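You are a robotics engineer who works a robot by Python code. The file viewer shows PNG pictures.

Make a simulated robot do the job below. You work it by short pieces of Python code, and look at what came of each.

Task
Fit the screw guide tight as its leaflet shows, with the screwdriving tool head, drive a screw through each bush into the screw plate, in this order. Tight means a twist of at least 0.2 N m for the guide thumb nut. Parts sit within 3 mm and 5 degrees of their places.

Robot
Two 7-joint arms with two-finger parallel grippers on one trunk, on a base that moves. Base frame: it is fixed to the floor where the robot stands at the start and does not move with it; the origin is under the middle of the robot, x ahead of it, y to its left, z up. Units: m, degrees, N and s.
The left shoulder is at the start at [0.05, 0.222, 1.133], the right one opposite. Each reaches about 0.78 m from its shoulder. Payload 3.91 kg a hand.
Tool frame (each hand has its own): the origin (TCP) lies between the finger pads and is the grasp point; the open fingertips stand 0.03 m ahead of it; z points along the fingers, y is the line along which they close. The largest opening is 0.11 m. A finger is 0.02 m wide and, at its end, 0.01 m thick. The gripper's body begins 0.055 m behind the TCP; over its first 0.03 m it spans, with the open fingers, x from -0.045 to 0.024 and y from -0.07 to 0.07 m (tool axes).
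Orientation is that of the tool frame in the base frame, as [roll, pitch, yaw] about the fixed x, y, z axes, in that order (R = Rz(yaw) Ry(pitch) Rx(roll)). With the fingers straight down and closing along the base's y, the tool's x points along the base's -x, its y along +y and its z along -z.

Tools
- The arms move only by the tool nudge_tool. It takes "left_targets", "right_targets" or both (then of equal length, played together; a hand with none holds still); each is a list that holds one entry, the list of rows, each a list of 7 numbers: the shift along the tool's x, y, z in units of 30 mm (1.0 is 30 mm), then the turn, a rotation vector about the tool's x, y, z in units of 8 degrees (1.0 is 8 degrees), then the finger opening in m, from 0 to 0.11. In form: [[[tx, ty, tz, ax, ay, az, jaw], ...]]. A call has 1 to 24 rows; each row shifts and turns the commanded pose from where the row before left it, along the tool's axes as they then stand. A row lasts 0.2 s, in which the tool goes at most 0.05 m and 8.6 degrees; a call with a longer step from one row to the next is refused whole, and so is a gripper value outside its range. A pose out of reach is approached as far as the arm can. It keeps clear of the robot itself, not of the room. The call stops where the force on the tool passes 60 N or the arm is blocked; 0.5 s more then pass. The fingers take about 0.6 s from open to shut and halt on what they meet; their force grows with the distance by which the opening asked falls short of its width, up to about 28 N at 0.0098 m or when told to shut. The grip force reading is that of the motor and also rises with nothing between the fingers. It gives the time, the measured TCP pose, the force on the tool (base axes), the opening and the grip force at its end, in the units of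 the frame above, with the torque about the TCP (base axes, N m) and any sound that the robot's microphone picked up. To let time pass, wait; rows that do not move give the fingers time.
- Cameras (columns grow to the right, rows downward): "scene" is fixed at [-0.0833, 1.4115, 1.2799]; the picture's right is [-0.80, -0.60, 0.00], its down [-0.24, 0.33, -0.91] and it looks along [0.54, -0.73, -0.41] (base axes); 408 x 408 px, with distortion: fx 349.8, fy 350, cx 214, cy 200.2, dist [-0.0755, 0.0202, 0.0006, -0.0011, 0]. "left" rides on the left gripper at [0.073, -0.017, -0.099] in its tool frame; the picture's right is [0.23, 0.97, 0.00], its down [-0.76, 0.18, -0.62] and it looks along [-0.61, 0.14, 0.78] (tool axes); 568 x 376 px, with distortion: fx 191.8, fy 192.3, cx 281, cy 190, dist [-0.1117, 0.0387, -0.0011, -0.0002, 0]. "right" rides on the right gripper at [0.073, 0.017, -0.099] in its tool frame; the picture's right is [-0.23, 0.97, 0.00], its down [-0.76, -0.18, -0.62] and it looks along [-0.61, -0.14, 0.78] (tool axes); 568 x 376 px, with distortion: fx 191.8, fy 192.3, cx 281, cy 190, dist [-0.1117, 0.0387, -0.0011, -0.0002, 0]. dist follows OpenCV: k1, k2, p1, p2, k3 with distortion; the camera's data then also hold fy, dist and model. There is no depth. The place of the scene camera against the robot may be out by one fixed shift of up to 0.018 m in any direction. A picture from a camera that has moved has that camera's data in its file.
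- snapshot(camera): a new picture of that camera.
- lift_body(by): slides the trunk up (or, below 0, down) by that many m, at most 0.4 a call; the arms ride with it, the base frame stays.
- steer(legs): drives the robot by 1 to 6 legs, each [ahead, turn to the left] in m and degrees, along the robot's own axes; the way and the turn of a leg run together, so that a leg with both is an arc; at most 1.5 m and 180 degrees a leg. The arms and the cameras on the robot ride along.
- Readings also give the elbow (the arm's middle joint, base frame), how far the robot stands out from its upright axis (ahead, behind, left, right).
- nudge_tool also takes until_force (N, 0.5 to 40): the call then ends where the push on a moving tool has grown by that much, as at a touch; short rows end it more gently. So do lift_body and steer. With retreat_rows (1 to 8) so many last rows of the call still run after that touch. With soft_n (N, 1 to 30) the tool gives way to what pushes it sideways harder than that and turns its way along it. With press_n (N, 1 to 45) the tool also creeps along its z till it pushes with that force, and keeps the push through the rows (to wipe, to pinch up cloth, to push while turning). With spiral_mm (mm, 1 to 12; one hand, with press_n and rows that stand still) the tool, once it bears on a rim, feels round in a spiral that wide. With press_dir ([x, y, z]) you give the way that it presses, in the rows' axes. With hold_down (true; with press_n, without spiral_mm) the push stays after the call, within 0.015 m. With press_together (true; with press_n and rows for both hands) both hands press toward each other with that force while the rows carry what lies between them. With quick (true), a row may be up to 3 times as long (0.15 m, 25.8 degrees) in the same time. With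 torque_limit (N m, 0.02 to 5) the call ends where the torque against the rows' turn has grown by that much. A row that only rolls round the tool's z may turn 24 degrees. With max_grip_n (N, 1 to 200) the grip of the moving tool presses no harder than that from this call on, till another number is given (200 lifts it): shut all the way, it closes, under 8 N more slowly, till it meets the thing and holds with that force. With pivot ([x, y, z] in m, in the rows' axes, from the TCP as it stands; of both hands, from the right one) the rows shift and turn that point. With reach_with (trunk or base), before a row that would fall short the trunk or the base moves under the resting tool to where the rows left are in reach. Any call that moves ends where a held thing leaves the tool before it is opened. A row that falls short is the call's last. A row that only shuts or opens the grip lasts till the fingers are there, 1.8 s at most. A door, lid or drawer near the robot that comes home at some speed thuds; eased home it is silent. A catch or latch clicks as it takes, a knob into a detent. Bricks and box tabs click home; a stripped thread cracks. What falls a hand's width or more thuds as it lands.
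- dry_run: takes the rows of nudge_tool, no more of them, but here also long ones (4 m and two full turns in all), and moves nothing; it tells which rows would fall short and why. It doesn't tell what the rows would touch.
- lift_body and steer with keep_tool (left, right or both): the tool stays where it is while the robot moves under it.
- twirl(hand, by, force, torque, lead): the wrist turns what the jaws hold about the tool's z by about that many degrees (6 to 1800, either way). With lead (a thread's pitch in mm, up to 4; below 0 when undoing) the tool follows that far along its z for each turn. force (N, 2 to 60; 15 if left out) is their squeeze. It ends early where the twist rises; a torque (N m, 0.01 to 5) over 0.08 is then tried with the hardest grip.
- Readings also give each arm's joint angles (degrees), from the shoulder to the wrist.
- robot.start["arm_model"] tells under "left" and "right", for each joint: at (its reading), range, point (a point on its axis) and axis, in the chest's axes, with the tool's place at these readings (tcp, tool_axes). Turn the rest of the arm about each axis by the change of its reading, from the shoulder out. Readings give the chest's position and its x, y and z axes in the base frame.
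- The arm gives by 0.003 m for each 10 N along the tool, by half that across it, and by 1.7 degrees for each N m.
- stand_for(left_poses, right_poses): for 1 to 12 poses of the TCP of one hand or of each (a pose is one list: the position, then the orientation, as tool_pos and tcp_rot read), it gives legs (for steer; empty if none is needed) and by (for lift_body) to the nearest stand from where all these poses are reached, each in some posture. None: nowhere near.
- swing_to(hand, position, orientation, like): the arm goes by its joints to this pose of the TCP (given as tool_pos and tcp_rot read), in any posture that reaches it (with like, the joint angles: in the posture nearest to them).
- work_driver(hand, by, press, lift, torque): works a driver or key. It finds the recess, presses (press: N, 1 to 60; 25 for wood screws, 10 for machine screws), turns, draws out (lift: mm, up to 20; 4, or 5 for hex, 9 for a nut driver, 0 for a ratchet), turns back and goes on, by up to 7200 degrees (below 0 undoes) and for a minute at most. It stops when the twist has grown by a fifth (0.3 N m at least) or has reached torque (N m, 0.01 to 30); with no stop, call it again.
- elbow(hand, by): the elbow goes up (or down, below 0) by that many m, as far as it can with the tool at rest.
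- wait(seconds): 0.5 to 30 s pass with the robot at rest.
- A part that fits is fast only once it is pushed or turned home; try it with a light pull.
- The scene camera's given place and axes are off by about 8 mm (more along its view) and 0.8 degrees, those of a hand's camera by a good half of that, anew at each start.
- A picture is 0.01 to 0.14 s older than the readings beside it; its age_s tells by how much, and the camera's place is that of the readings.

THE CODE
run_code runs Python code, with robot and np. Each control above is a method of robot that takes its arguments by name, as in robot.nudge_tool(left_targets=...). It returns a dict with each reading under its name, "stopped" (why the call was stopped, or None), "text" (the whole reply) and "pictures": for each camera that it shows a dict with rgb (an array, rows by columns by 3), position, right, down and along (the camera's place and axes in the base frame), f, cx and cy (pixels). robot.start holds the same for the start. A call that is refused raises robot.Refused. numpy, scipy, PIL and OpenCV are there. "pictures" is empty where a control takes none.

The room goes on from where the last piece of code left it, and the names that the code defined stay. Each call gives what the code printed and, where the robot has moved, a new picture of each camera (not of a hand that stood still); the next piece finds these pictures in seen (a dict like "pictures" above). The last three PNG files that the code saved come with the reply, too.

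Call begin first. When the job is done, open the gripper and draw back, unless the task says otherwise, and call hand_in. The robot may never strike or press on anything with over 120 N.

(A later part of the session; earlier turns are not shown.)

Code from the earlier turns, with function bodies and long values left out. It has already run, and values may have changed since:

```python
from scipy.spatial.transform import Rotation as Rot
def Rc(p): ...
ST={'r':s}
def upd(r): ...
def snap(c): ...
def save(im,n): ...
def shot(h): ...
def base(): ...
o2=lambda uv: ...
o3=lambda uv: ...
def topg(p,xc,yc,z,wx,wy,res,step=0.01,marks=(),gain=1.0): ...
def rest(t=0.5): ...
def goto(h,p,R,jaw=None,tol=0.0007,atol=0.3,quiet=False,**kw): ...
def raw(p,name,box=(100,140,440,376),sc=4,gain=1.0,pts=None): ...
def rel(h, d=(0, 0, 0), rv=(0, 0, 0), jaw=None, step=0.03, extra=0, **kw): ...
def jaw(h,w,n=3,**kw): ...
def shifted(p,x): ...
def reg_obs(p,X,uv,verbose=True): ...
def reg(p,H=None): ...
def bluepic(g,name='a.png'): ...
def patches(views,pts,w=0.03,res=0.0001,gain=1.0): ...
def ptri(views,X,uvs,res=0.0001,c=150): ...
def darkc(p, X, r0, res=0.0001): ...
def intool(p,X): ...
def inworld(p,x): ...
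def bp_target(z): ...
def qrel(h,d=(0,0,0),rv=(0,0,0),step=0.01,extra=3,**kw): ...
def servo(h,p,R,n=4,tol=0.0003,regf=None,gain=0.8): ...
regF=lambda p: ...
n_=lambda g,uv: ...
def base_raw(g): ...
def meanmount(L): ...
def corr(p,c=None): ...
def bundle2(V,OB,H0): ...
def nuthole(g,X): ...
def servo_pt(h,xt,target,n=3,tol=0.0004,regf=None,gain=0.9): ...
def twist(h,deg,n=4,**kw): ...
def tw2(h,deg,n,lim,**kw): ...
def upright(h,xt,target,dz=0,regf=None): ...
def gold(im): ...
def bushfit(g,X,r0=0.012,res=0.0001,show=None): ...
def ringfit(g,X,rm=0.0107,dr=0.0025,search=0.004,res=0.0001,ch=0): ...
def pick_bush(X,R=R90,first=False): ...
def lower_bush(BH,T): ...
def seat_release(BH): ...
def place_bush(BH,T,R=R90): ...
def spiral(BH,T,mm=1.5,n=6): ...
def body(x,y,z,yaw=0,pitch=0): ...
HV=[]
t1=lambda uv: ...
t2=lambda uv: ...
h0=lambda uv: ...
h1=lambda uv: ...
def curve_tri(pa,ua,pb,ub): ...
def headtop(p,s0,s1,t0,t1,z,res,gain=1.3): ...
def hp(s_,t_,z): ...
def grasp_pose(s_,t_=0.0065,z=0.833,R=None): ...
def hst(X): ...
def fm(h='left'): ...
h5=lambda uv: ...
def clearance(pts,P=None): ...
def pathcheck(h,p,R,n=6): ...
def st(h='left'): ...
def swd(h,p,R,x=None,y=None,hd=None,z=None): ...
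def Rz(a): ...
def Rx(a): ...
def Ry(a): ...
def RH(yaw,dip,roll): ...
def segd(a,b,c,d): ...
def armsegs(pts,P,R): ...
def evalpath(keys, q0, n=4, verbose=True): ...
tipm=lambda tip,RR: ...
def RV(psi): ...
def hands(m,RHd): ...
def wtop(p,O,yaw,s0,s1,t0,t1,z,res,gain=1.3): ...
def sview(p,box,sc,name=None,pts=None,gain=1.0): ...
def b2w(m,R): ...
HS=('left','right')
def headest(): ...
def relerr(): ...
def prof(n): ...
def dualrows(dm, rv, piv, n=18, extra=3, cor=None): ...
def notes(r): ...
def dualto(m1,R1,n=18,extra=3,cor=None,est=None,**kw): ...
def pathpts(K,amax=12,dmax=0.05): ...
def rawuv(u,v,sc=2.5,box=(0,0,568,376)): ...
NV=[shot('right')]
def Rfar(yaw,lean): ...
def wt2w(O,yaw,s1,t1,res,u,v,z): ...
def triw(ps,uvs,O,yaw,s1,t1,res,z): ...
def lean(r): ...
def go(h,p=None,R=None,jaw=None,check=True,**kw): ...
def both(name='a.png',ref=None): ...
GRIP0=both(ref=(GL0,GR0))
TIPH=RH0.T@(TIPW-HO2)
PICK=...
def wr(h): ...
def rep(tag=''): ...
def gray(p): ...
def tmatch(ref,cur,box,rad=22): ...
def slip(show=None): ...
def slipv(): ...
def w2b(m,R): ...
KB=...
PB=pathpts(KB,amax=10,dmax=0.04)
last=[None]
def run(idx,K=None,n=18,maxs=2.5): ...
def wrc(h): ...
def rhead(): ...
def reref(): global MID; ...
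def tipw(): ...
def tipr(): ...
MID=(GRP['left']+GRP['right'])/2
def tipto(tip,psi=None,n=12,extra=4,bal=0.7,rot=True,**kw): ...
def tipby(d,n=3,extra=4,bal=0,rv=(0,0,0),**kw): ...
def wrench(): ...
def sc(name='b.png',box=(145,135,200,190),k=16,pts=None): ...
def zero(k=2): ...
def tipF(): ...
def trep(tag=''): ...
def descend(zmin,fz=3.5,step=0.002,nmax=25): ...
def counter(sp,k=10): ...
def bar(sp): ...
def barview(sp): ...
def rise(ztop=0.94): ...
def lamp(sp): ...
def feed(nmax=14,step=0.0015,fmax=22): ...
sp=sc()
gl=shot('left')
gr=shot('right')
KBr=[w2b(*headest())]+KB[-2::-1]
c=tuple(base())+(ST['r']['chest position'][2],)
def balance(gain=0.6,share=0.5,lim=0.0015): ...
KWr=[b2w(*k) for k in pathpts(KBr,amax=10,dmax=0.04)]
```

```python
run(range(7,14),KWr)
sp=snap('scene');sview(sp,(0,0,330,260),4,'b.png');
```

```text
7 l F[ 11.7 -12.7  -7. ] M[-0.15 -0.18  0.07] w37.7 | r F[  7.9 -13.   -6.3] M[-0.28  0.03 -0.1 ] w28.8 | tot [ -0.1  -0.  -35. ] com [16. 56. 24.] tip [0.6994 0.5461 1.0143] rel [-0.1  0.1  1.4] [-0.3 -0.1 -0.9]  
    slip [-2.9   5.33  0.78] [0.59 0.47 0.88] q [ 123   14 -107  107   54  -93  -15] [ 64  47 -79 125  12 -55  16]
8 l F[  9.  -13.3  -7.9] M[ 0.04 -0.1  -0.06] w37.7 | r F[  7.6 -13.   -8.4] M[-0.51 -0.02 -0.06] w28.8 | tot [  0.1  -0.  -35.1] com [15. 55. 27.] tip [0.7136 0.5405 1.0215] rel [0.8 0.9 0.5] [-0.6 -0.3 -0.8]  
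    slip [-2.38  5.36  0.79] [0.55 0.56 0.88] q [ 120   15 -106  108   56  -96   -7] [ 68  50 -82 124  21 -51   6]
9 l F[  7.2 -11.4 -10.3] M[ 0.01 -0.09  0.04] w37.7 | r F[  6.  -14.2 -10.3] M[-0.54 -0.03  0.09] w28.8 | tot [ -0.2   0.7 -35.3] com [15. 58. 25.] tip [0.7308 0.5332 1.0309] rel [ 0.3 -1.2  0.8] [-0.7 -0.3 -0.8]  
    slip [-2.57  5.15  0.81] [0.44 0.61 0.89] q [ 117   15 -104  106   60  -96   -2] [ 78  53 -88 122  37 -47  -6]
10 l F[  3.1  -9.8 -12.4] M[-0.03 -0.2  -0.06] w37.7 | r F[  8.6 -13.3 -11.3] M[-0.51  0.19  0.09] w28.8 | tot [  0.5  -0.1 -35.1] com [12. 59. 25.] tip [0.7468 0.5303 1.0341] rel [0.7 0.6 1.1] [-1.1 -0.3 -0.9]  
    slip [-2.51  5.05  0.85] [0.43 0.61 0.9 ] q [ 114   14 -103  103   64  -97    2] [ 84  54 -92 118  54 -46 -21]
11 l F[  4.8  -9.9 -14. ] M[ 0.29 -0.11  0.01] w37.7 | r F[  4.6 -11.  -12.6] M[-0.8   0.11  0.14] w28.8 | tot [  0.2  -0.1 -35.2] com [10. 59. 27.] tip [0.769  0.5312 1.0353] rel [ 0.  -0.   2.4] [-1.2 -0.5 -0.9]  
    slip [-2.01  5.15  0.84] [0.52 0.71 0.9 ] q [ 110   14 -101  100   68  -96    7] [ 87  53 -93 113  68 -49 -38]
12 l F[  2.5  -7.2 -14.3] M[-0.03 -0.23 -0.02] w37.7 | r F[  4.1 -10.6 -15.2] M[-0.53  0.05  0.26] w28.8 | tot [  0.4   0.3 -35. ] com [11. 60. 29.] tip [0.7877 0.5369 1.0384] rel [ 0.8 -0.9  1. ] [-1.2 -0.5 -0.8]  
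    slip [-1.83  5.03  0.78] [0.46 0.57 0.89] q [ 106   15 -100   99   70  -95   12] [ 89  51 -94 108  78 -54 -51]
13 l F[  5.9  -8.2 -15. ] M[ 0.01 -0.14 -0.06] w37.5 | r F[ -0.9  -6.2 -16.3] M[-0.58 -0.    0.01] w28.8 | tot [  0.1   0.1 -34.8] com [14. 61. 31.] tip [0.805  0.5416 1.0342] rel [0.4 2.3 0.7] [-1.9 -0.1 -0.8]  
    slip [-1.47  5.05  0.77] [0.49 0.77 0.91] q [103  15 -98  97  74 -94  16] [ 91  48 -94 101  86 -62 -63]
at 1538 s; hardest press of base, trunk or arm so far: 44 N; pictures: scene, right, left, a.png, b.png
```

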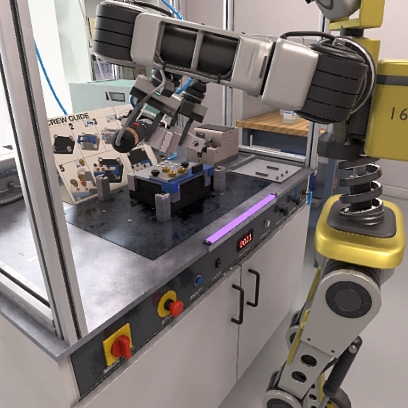

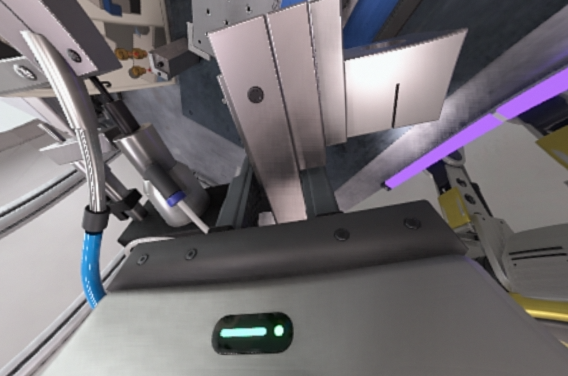

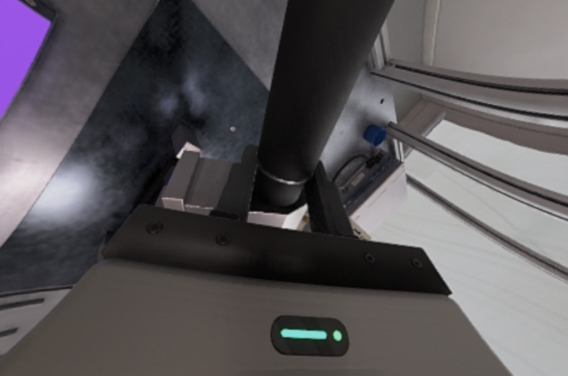

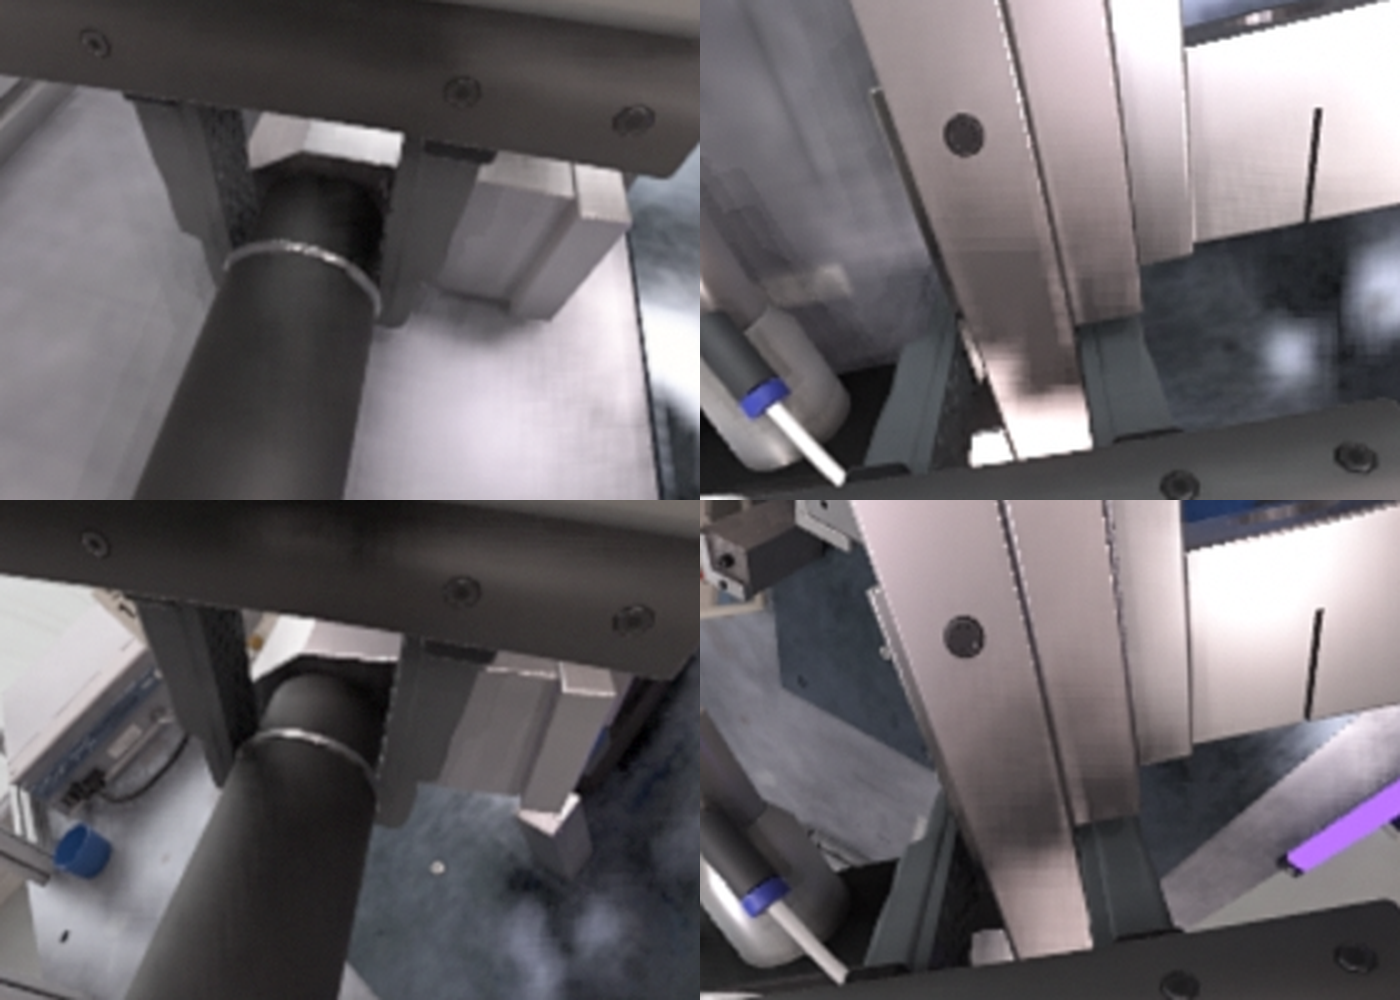

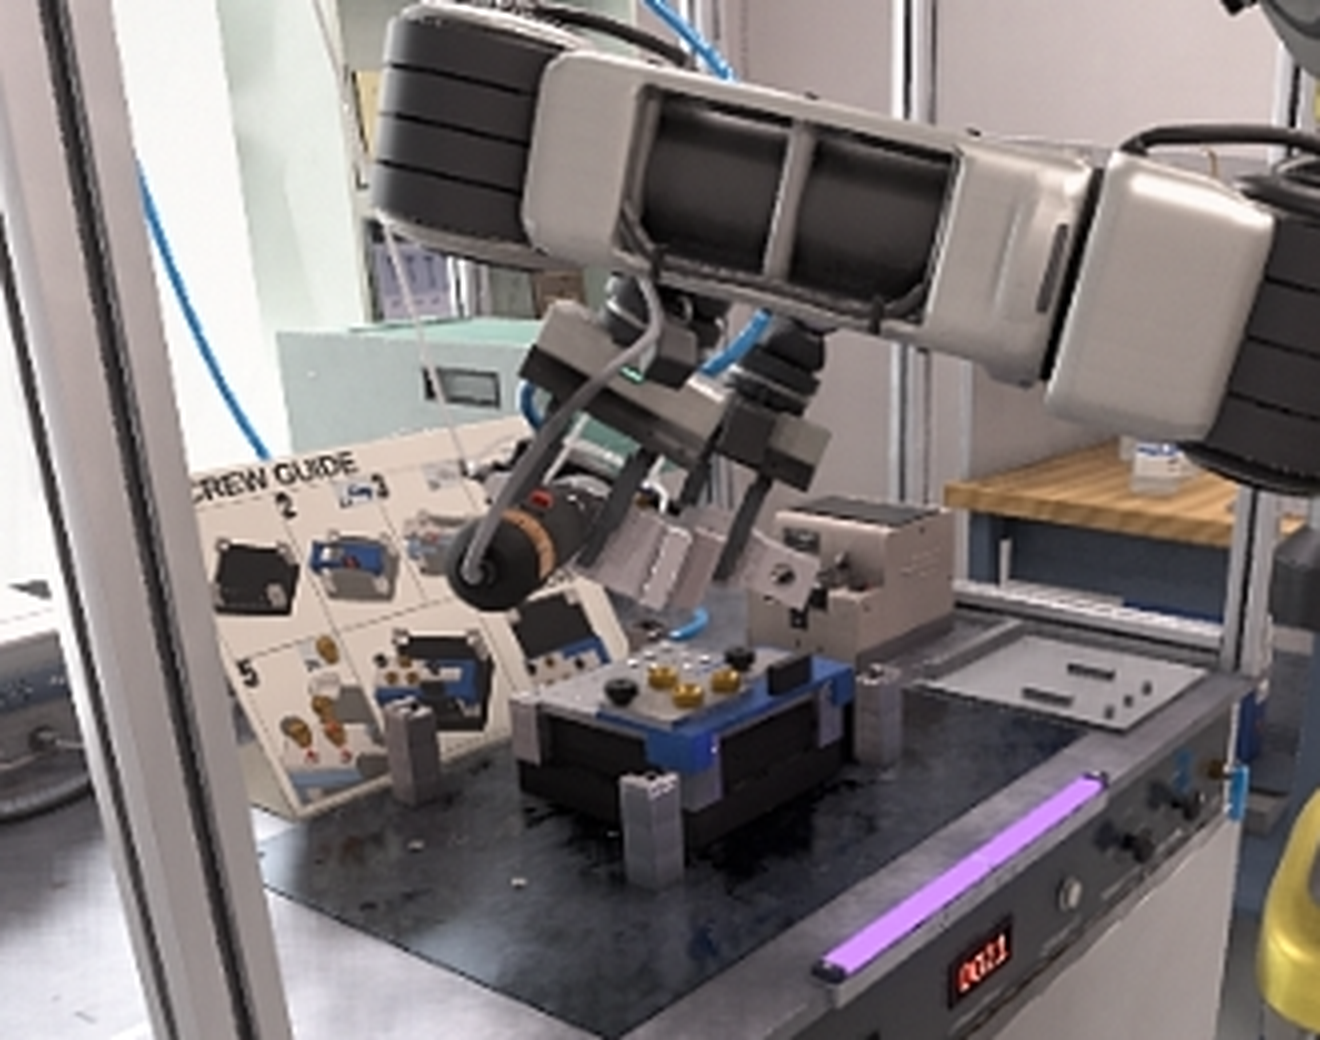

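```python
run(range(14,18),KWr)
sp=snap('scene');sview(sp,(0,0,330,260),4,'b.png');reref();print(Rot.from_matrix(rhead()[1]).as_euler('ZYX',degrees=True))
```

```text
14 l F[ -0.7  -5.8 -16.9] M[-0.02 -0.19 -0.13] w37.5 | r F[  4.   -5.7 -15.9] M[-0.46  0.15 -0.04] w28.8 | tot [ -0.1  -0.2 -34.9] com [ 9. 61. 32.] tip [0.8438 0.5415 1.0312] rel [-0.2  1.2 -0.1] [-2.1 -0.6 -0.7]  
    slip [-0.89  4.84  0.83] [0.49 0.66 0.91] q [ 99  11 -97  89  76 -92  18] [ 91  44 -93  89  92 -69 -77]
15 l F[  0.4  -3.1 -17.6] M[ 0.16 -0.13 -0.03] w37.5 | r F[  1.8  -3.9 -16.6] M[-0.51  0.24 -0.09] w28.8 | tot [  0.3   0.2 -34.9] com [14. 58. 35.] tip [0.8823 0.543  1.0256] rel [0.3 0.6 2. ] [-2.4 -0.3 -0.7]  
    slip [-2.11  4.33  0.82] [0.55 0.83 0.92] q [ 96   7 -95  80  79 -89  20] [ 94  38 -97  74  98 -75 -92]
16 l F[ -3.6  -1.5 -17.6] M[ 0.09 -0.04 -0.  ] w37.5 | r F[  4.3  -2.5 -17. ] M[-0.5   0.13 -0.21] w28.8 | tot [ -0.3  -0.2 -34.8] com [14. 59. 36.] tip [0.9211 0.5455 1.0196] rel [0.6 1.  0.9] [-2.6 -0.8 -0.6]  
    slip [-1.52  3.83  0.78] [0.59 0.75 0.91] q [ 92   2 -93  70  80 -87  21] [  93   30  -98   58   97  -82 -106]
17 l F[ -2.7   0.5 -17.5] M[ 0.08  0.01 -0.09] w37.5 | r F[  3.2   0.2 -17.4] M[-0.41 -0.02 -0.07] w28.8 | tot [  0.4   0.2 -34.8] com [13. 57. 37.] tip [0.9541 0.5504 1.0078] rel [0.8 1.1 0.9] [-2.7 -0.7 -0.9]  
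    slip [-1.23  2.89  0.83] [0.52 0.7  0.91] q [ 88  -3 -90  59  81 -84  21] [  91   18  -99   33   96  -87 -123]
left grip in head frame [-86.3  85.8  39.7] [ 7.2 -6.3  0.8]
[-30.6034  -0.007   -2.    ]
at 1557 s; hardest press of base, trunk or arm so far: 44 N; pictures: scene, right, left, a.png, b.png
```

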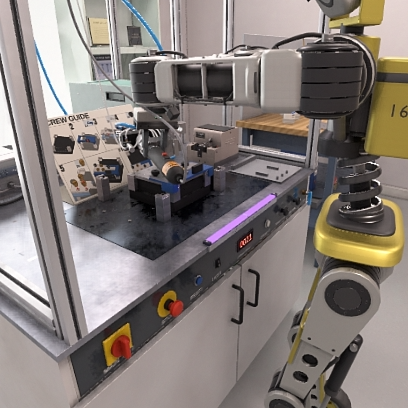

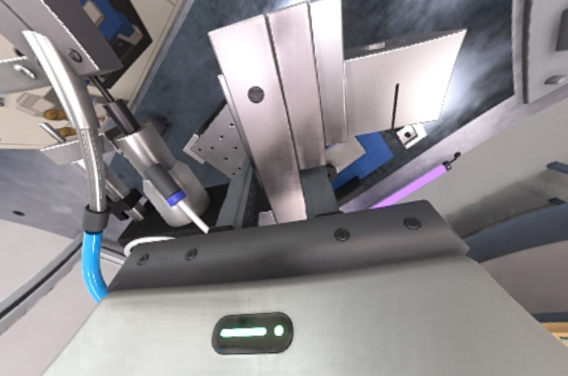

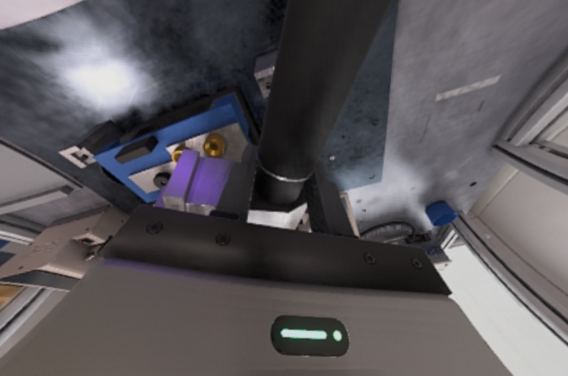

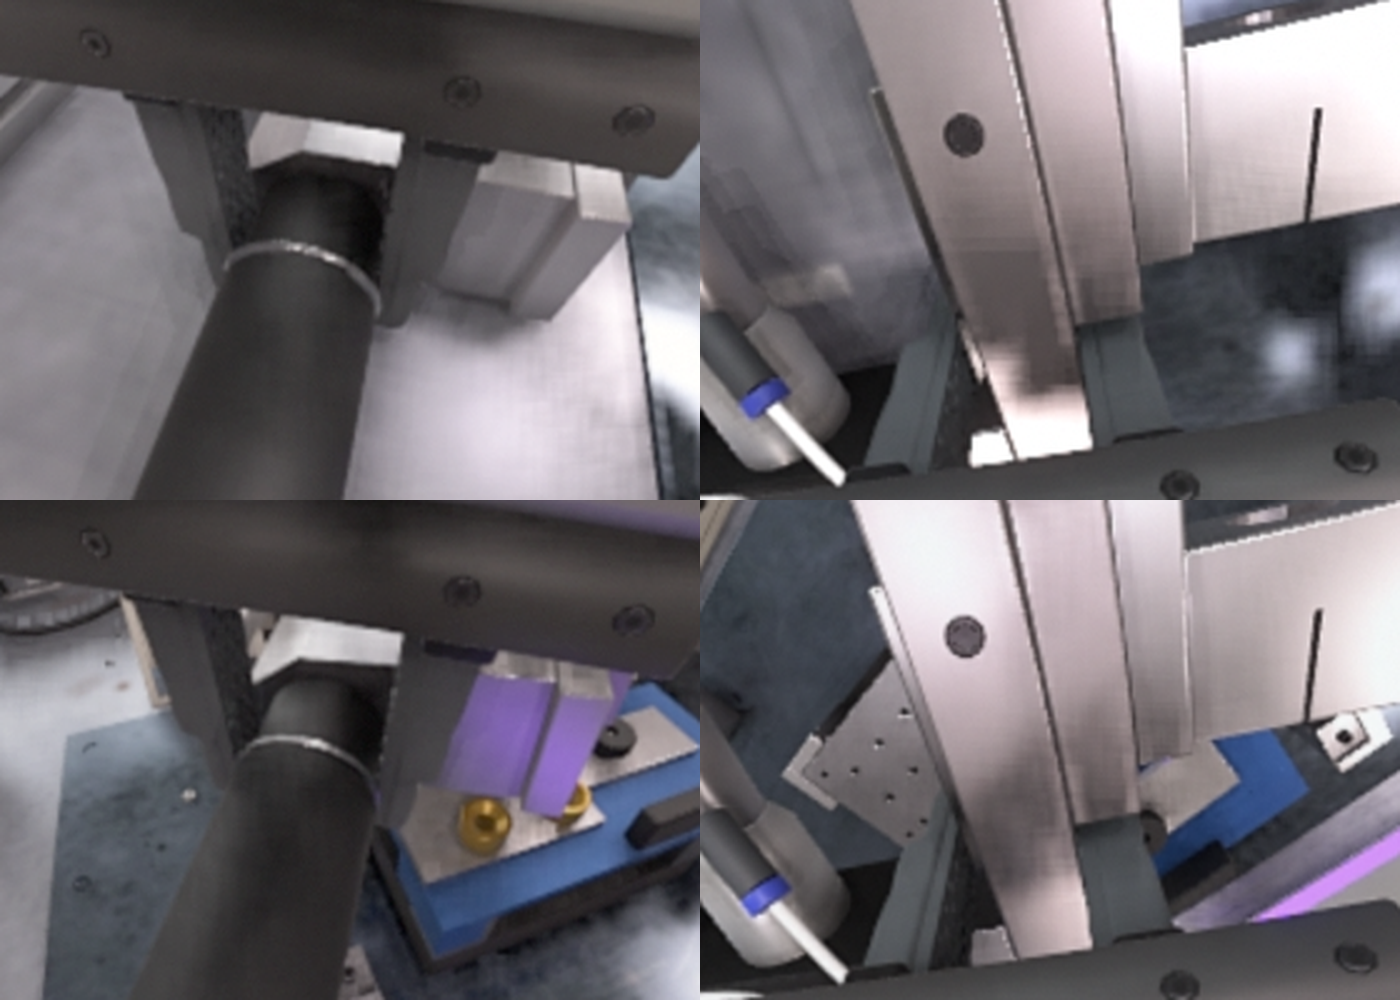

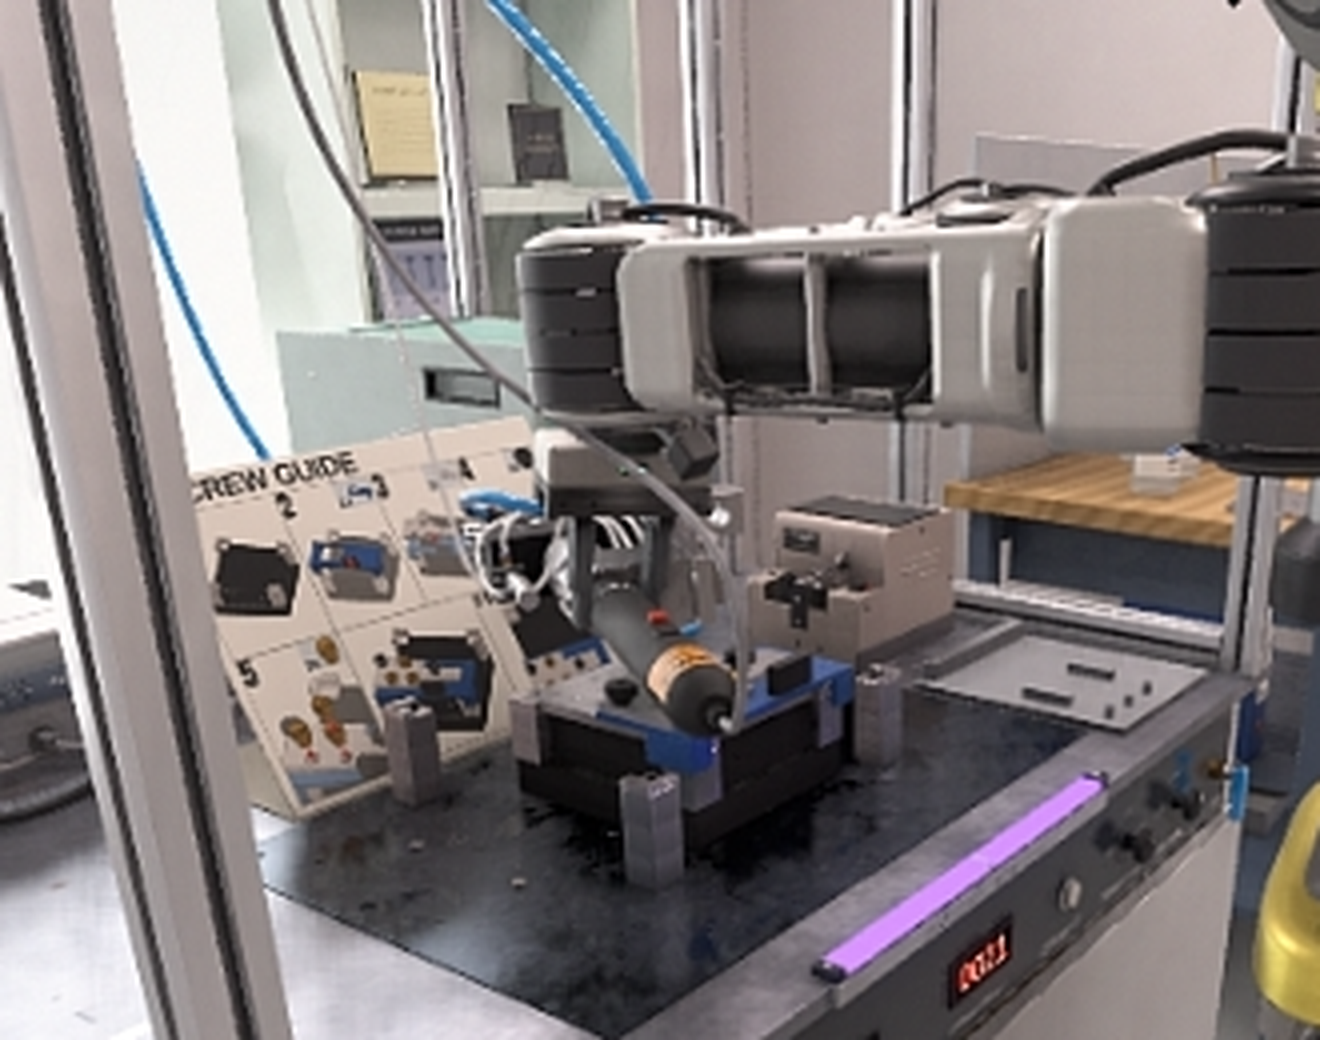

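```python
for k in range(3):
    r=upd(robot.steer(legs=[[0,11.1]],until_force=20));print(base(),r['stopped'],notes(r))
    r=upd(robot.wait(seconds=0.7));rep('e');a,b,gl,gr=slipv();print('   ',a,b);st()
    if np.linalg.norm(wr('left')[0]+wr('right')[0]-[0,0,-35])>4: break
m,R=headest();print(m,Rot.from_matrix(R).as_euler('ZYX',degrees=True),PICK['head'][0],PICK['base'])
sp=snap('scene');sview(sp,(0,0,330,320),4,'b.png');
```

```text
[0.0697, 0.7034, 22.5] None []
e l F[ -2.7   0.6 -17.1] M[ 0.09 -0.09 -0.12] w37.5 | r F[  3.1   1.  -17.2] M[-0.4   0.06 -0.14] w28.8 | tot [  0.5   0.1 -34.3] com [12. 55. 39.] tip [0.9675 0.7205 1.008 ] rel [-0.3 -0.2  1.1] [-0.  -0.1  0.1]  
    [-0.93  2.9   0.82] [0.41 0.74 0.94]
l [0.5824 0.8543 1.0228] [175.0, 6.6, 160.9] F [ -2.5   0.8 -17.1] M [0.05, -0.12, -0.12] w 0.0375 elb [0.32 1.01 1.22] clr 0.107
[0.074, 0.7016, 33.9] None []
e l F[ -1.9   0.3 -17.1] M[ 0.07 -0.16 -0.09] w37.5 | r F[  1.6   0.9 -16.5] M[-0.35  0.23 -0.09] w28.8 | tot [ -0.1   0.1 -33.7] com [13. 55. 39.] tip [0.9461 0.8923 1.01  ] rel [-0.9  0.   0. ] [-0.1 -0.4 -0.1]  
    [-0.41  3.02  0.84] [0.39 0.58 0.92]
l [0.5429 0.9507 1.0243] [174.8, 6.6, 171.9] F [ -1.8   0.  -17.1] M [0.04, -0.17, -0.08] w 0.0375 elb [0.25 1.06 1.22] clr 0.098
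[0.0745, 0.6998, 44.8] None []
e l F[  2.1  -0.4 -12.5] M[ 0.27 -0.06 -0.01] w37.8 | r F[  0.1  -2.8 -12.8] M[0.5  0.18 0.  ] w28.8 | tot [  2.7  -3.1 -25.2] com [20. 17. 43.] tip [0.8936 1.0566 1.0179] rel [-1.5 -1.3  0.8] [ 1.8 -1.2 -0. ]  
    [-2.18  1.21  0.84] [0.54 0.26 0.94]
l [0.4869 1.0359 1.0282] [173.8, 6.7, -177.1] F [  2.3  -0.3 -12.4] M [0.27, -0.05, -0.01] w 0.0378 elb [0.19 1.08 1.23] clr 0.074
[0.5865 0.9991 1.0286] [ 2.3161 -0.7959 -0.0002] [0.5912 0.999  0.8368] [0.07, 0.7032, 44.9]
at 1565 s; hardest press of base, trunk or arm so far: 44 N; pictures: scene, right, left, b.png
```

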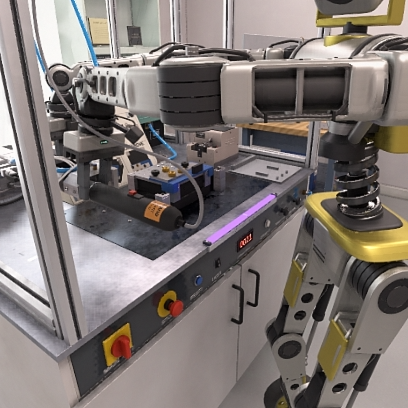

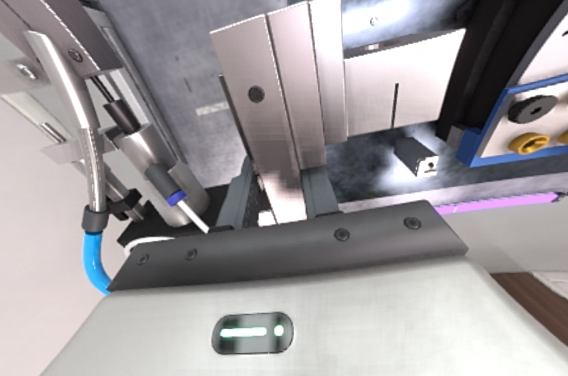

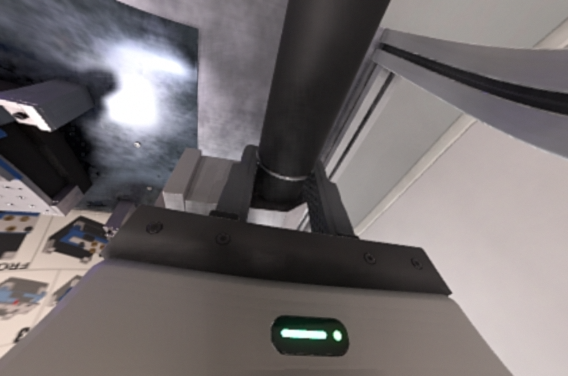

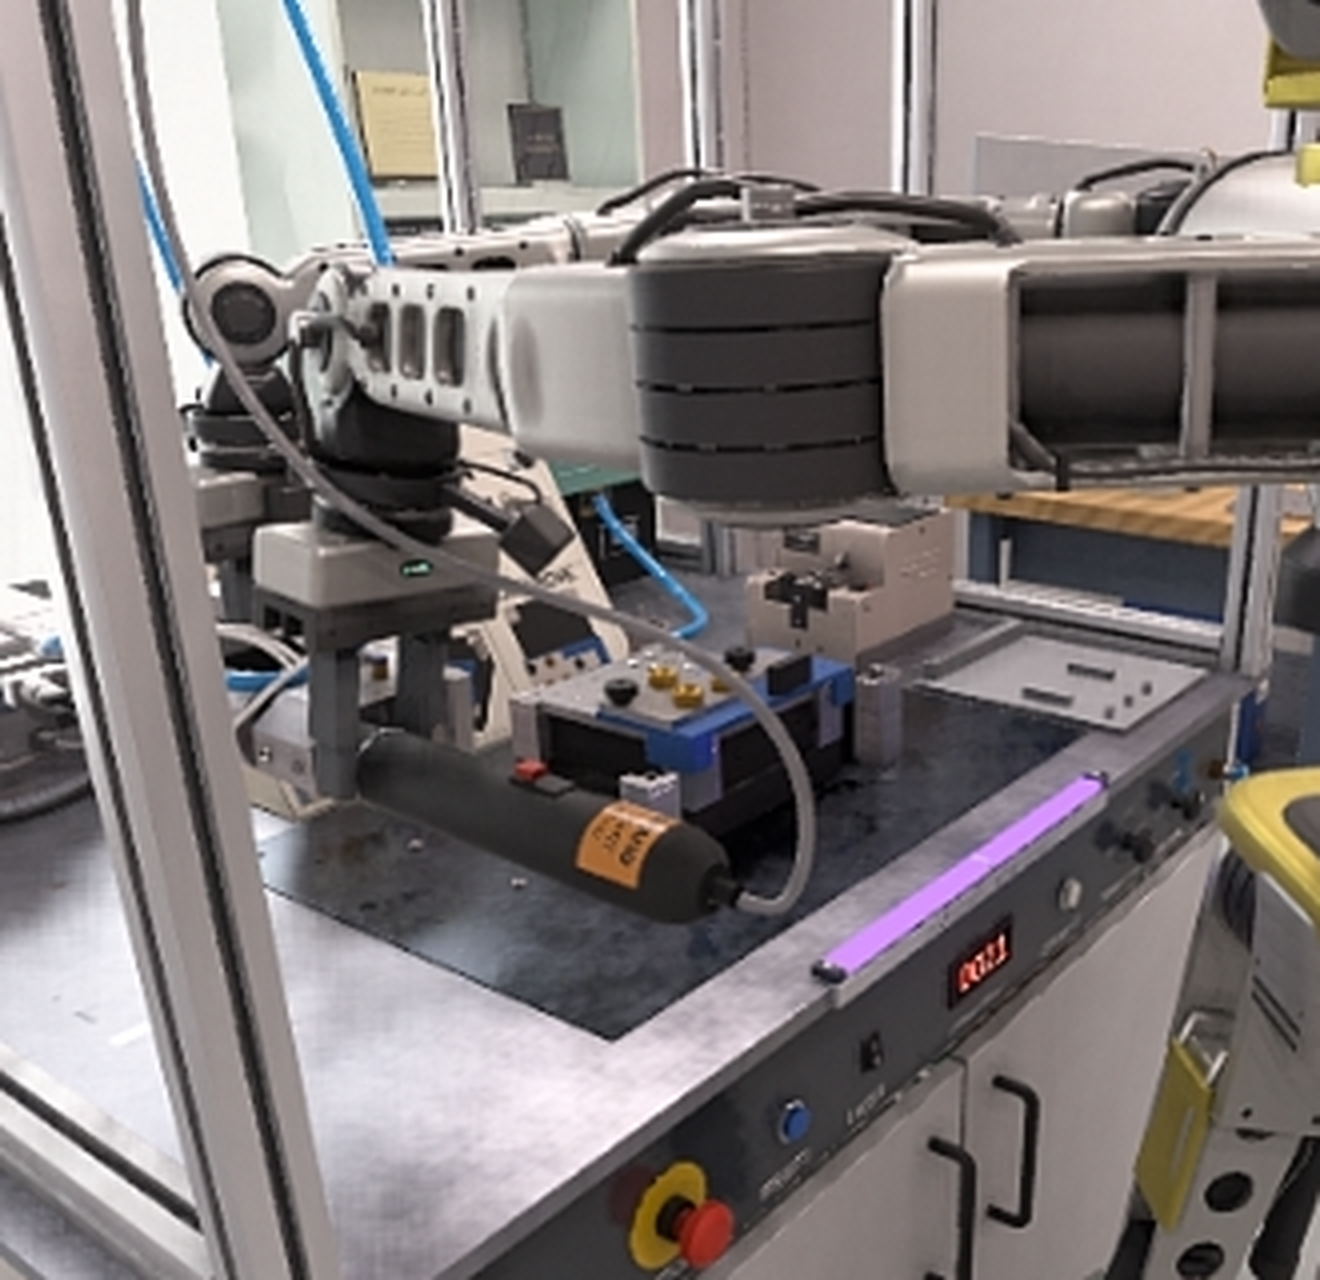

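```python
SH=[snap('scene')]
r=upd(robot.steer(legs=[[0,-11.1]],until_force=20));print(base(),r['stopped'],notes(r))
r=upd(robot.wait(seconds=0.8));rep('e');print(*slipv()[:2]);SH.append(snap('scene'))
o,R=rhead()
sview(SH[-1],(40,100,150,200),11,'a.png',gain=1.2)
h2t=headtop(HV[4],-0.08,0.09,0.02,0.19,0.83,0.00022);h3t=headtop(HV[3],-0.08,0.09,0.02,0.19,0.83,0.00022)
save(np.hstack([h2t,h3t]),'b.png')
sview(NV[4],(20,180,160,330),8,'c.png',gain=1.3);
```

```text
[0.0742, 0.7039, 34.1] None []
e l F[ -2.   -0.2 -18.1] M[ 0.   -0.16 -0.08] w37.9 | r F[  1.3   1.1 -16.9] M[-0.41  0.25 -0.11] w28.8 | tot [ -0.2   0.3 -35. ] com [12. 59. 39.] tip [0.9448 0.8975 1.0141] rel [-1.3  1.4  0.3] [ 0.7 -1.7 -0.1]  
[-1.42  1.19  0.82] [ 0.46 -0.24  0.94]
at 1568 s; hardest press of base, trunk or arm so far: 44 N; pictures: scene, right, left, a.png, b.png, c.png
```

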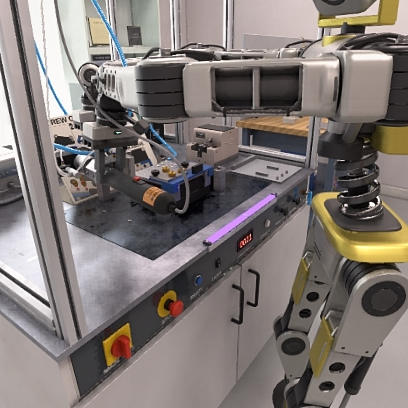

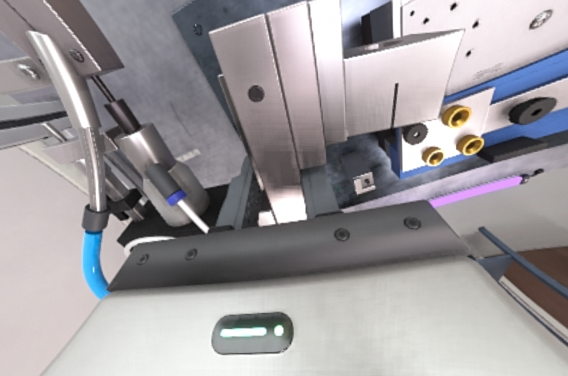

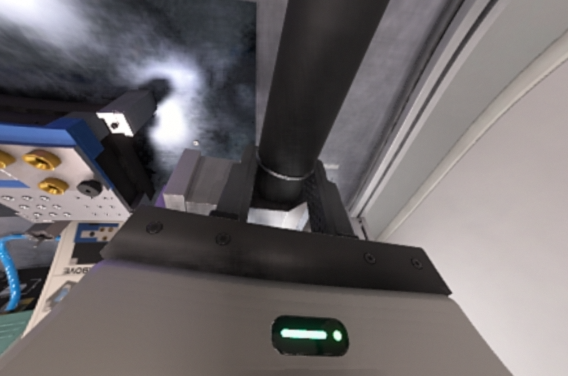

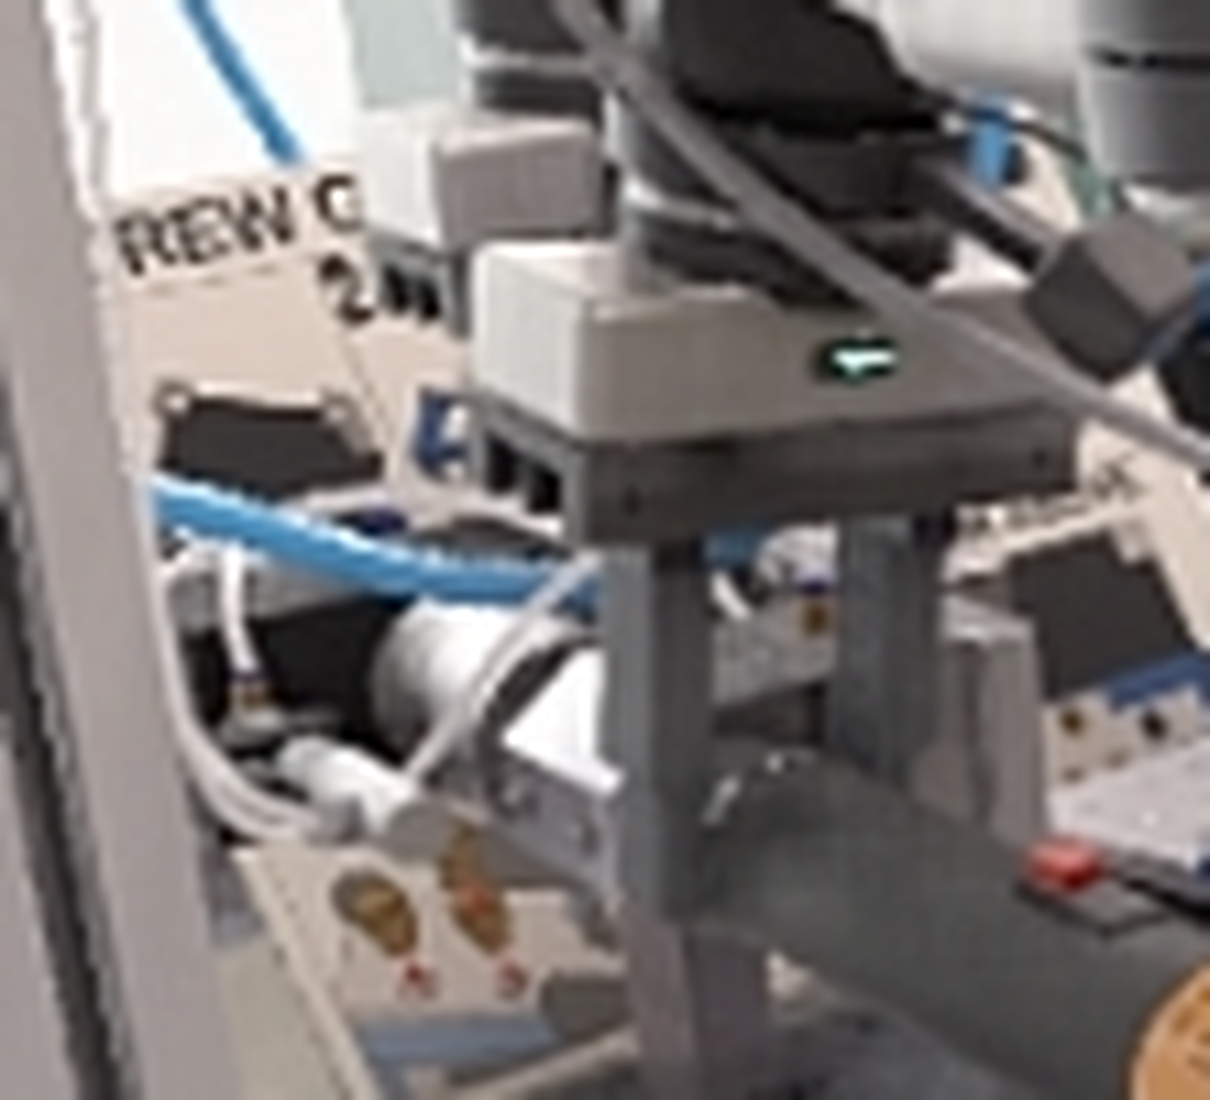

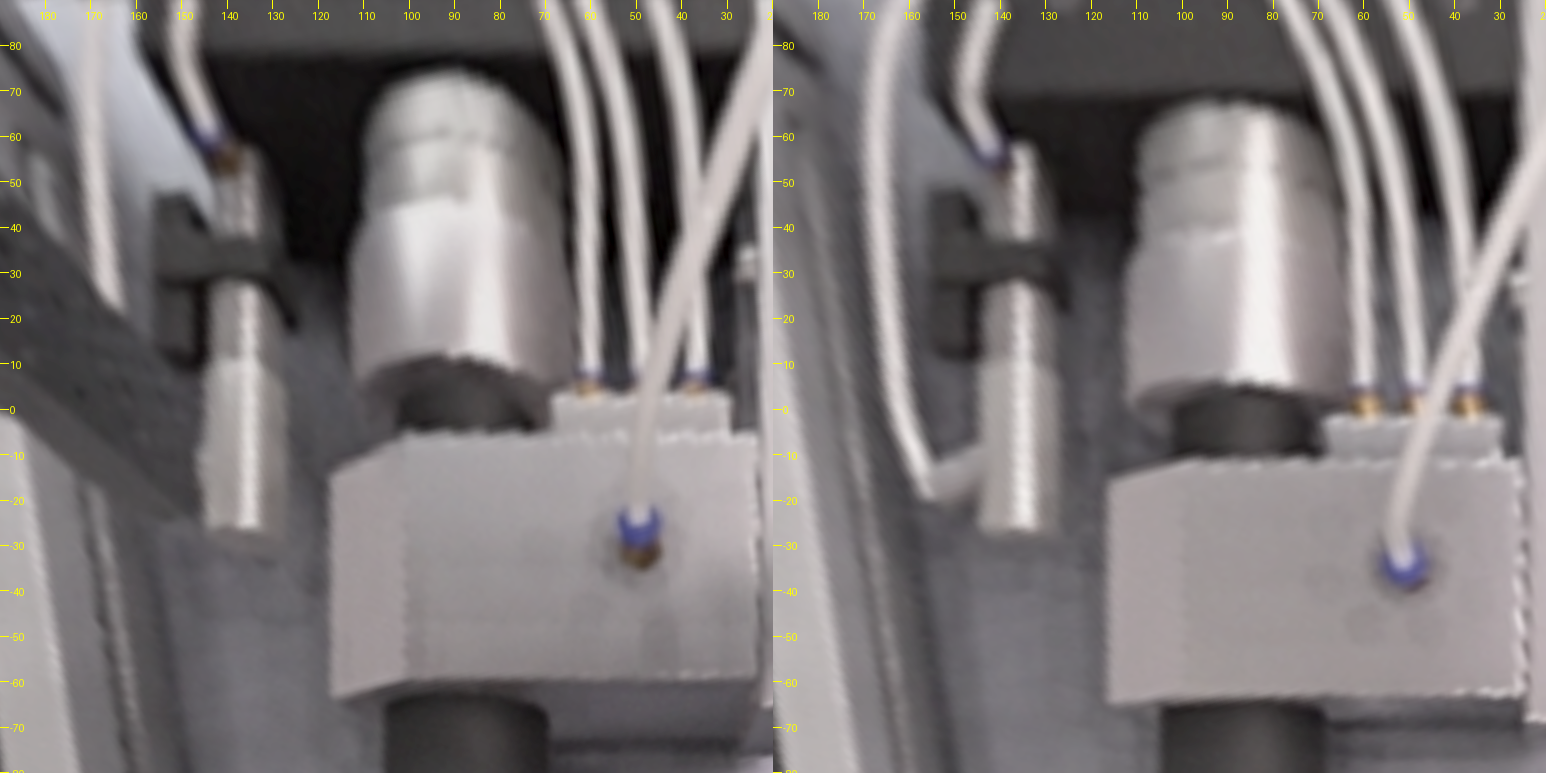

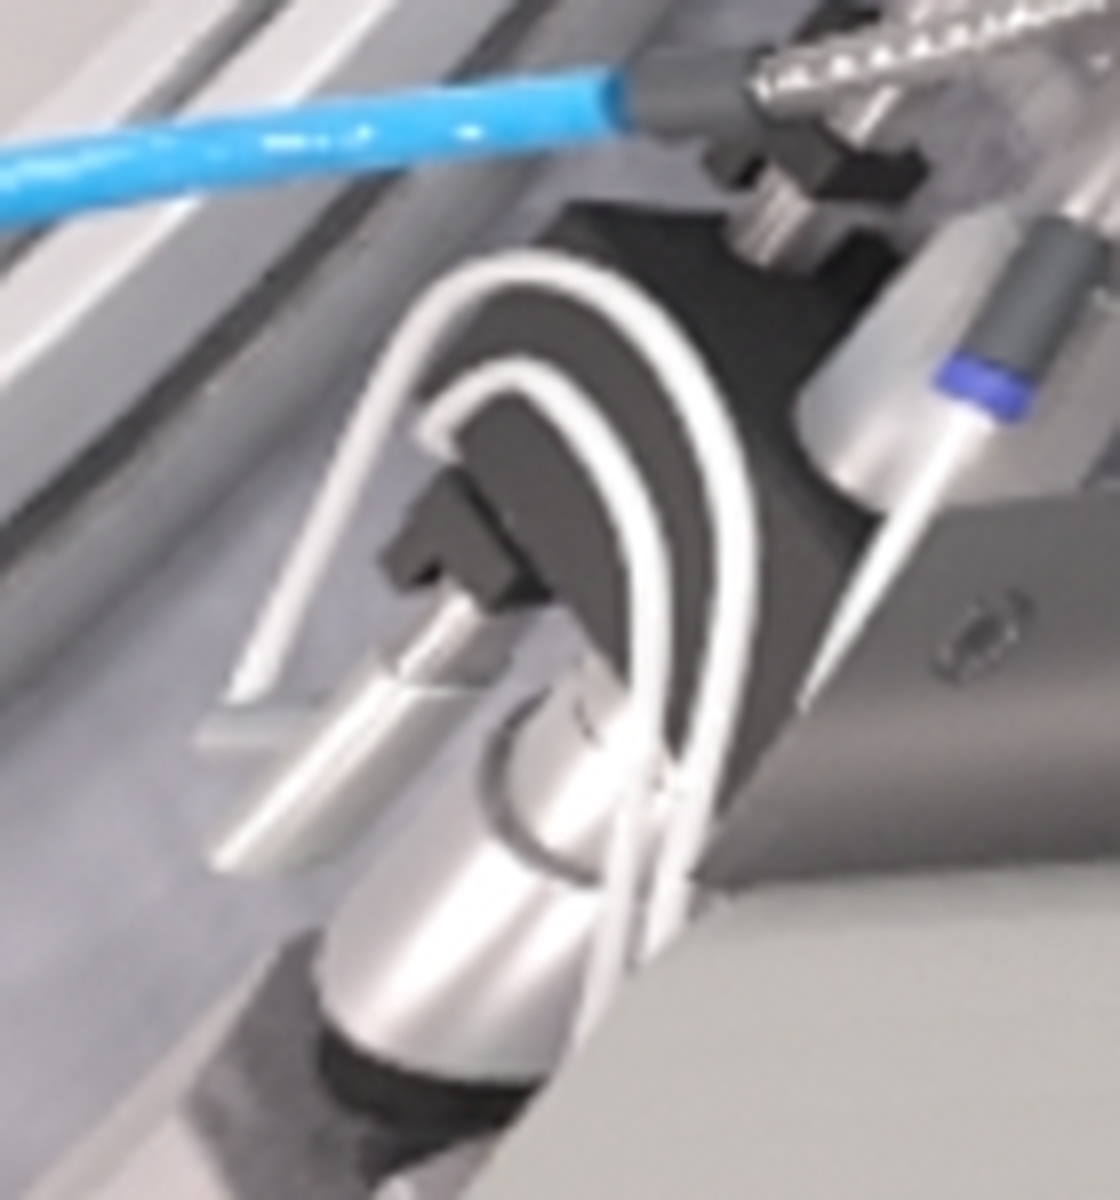

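```python
ANC=np.array([0.8276,0.9051,1.8473]);ANG=np.array([0.3977,1.0464,1.8235])
RODH=np.array([-0.005,0.145,0.02]);BLUH=np.array([0.105,0.145,0.05]);REARH=np.array([-0.285,0.088,0.027])
def leads(m,R,tag=''):
    W=lambda v:m+R@(v-MID);v=ANC-W(RODH);d=np.linalg.norm(v);u=R.T@v/d;res=u+np.array([-0.34,-0.83,0.44])
    print(tag,'white %.3f'%d,'dir',u.round(2),'ratio %.2f'%(-res[0]/np.linalg.norm(res[1:])),'blue %.3f'%np.linalg.norm(ANC-W(BLUH)),'grey %.3f'%np.linalg.norm(ANG-W(REARH)),'tip',W(TIPH).round(2),'cube',W(np.array([0.16,-0.084,0.0])).round(2))
leads(*headest(),'now');b=base();cz=ST['r']['chest position'][2]
mB,RB=w2b(*headest())
leads(np.array([b[0],b[1],cz])+Rz(44.8)@mB,Rz(44.8)@RB,'taut10N')
leads(*PICK['head'],'pick')
for i in (1,3,5,7):
    for hd in (0,-10,-20,-28):
        m,R=PB[i];leads(np.array([b[0],b[1],cz])+Rz(hd)@m,Rz(hd)@R,'%d %d'%(i,hd))
```

```text
now white 0.870 dir [ 0.25 -0.09  0.96] ratio 0.05 blue 0.819 grey 0.818 tip [0.94 0.9  1.01] cube [0.76 0.75 0.99]
taut10N white 0.902 dir [ 0.29 -0.24  0.92] ratio 0.03 blue 0.848 grey 0.821 tip [0.89 1.05 1.01] cube [0.74 0.87 0.99]
pick white 1.078 dir [ 0.23 -0.19  0.95] ratio 0.06 blue 1.029 grey 1.004 tip [0.9  1.06 0.82] cube [0.75 0.88 0.8 ]
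1 0 white 0.839 dir [-0.17  0.5   0.85] ratio 0.38 blue 0.840 grey 0.785 tip [0.84 0.38 1.03] cube [0.61 0.41 0.98]
1 -10 white 0.877 dir [-0.31  0.53  0.79] ratio 0.51 blue 0.894 grey 0.807 tip [0.77 0.25 1.03] cube [0.55 0.32 0.98]
1 -20 white 0.927 dir [-0.43  0.52  0.74] ratio 0.63 blue 0.959 grey 0.834 tip [0.68 0.14 1.03] cube [0.47 0.25 0.98]
1 -28 white 0.974 dir [-0.52  0.49  0.7 ] ratio 0.73 blue 1.016 grey 0.859 tip [0.6  0.06 1.03] cube [0.4  0.19 0.98]
3 0 white 0.792 dir [-0.25  0.67  0.7 ] ratio 0.52 blue 0.807 grey 0.715 tip [0.76 0.4  1.04] cube [0.55 0.48 0.97]
3 -10 white 0.825 dir [-0.4   0.66  0.64] ratio 0.68 blue 0.858 grey 0.735 tip [0.7  0.28 1.04] cube [0.5  0.4  0.97]
3 -20 white 0.872 dir [-0.54  0.61  0.59] ratio 0.84 blue 0.919 grey 0.762 tip [0.61 0.18 1.04] cube [0.44 0.33 0.97]
3 -28 white 0.916 dir [-0.63  0.55  0.55] ratio 0.94 blue 0.974 grey 0.788 tip [0.53 0.11 1.04] cube [0.39 0.28 0.97]
5 0 white 0.745 dir [-0.42  0.78  0.47] ratio 0.83 blue 0.785 grey 0.647 tip [0.72 0.39 1.04] cube [0.54 0.53 0.96]
5 -10 white 0.782 dir [-0.57  0.71  0.41] ratio 1.05 blue 0.838 grey 0.672 tip [0.66 0.28 1.04] cube [0.5  0.45 0.96]
5 -20 white 0.832 dir [-0.69  0.62  0.37] ratio 1.22 blue 0.901 grey 0.704 tip [0.58 0.19 1.04] cube [0.45 0.38 0.96]
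5 -28 white 0.880 dir [-0.76  0.54  0.35] ratio 1.30 blue 0.957 grey 0.735 tip [0.5  0.12 1.04] cube [0.4  0.33 0.96]
7 0 white 0.708 dir [-0.58  0.78  0.21] ratio 1.41 blue 0.772 grey 0.580 tip [0.69 0.4  1.03] cube [0.55 0.58 0.96]
7 -10 white 0.748 dir [-0.72  0.67  0.17] ratio 1.67 blue 0.826 grey 0.610 tip [0.62 0.3  1.03] cube [0.52 0.5  0.96]
7 -20 white 0.801 dir [-0.82  0.55  0.16] ratio 1.76 blue 0.890 grey 0.650 tip [0.54 0.21 1.03] cube [0.48 0.43 0.96]
7 -28 white 0.851 dir [-0.88  0.45  0.16] ratio 1.71 blue 0.945 grey 0.686 tip [0.47 0.15 1.03] cube [0.43 0.37 0.96]
at 1568 s; hardest press of base, trunk or arm so far: 44 N; pictures: none, as the robot has not moved
```

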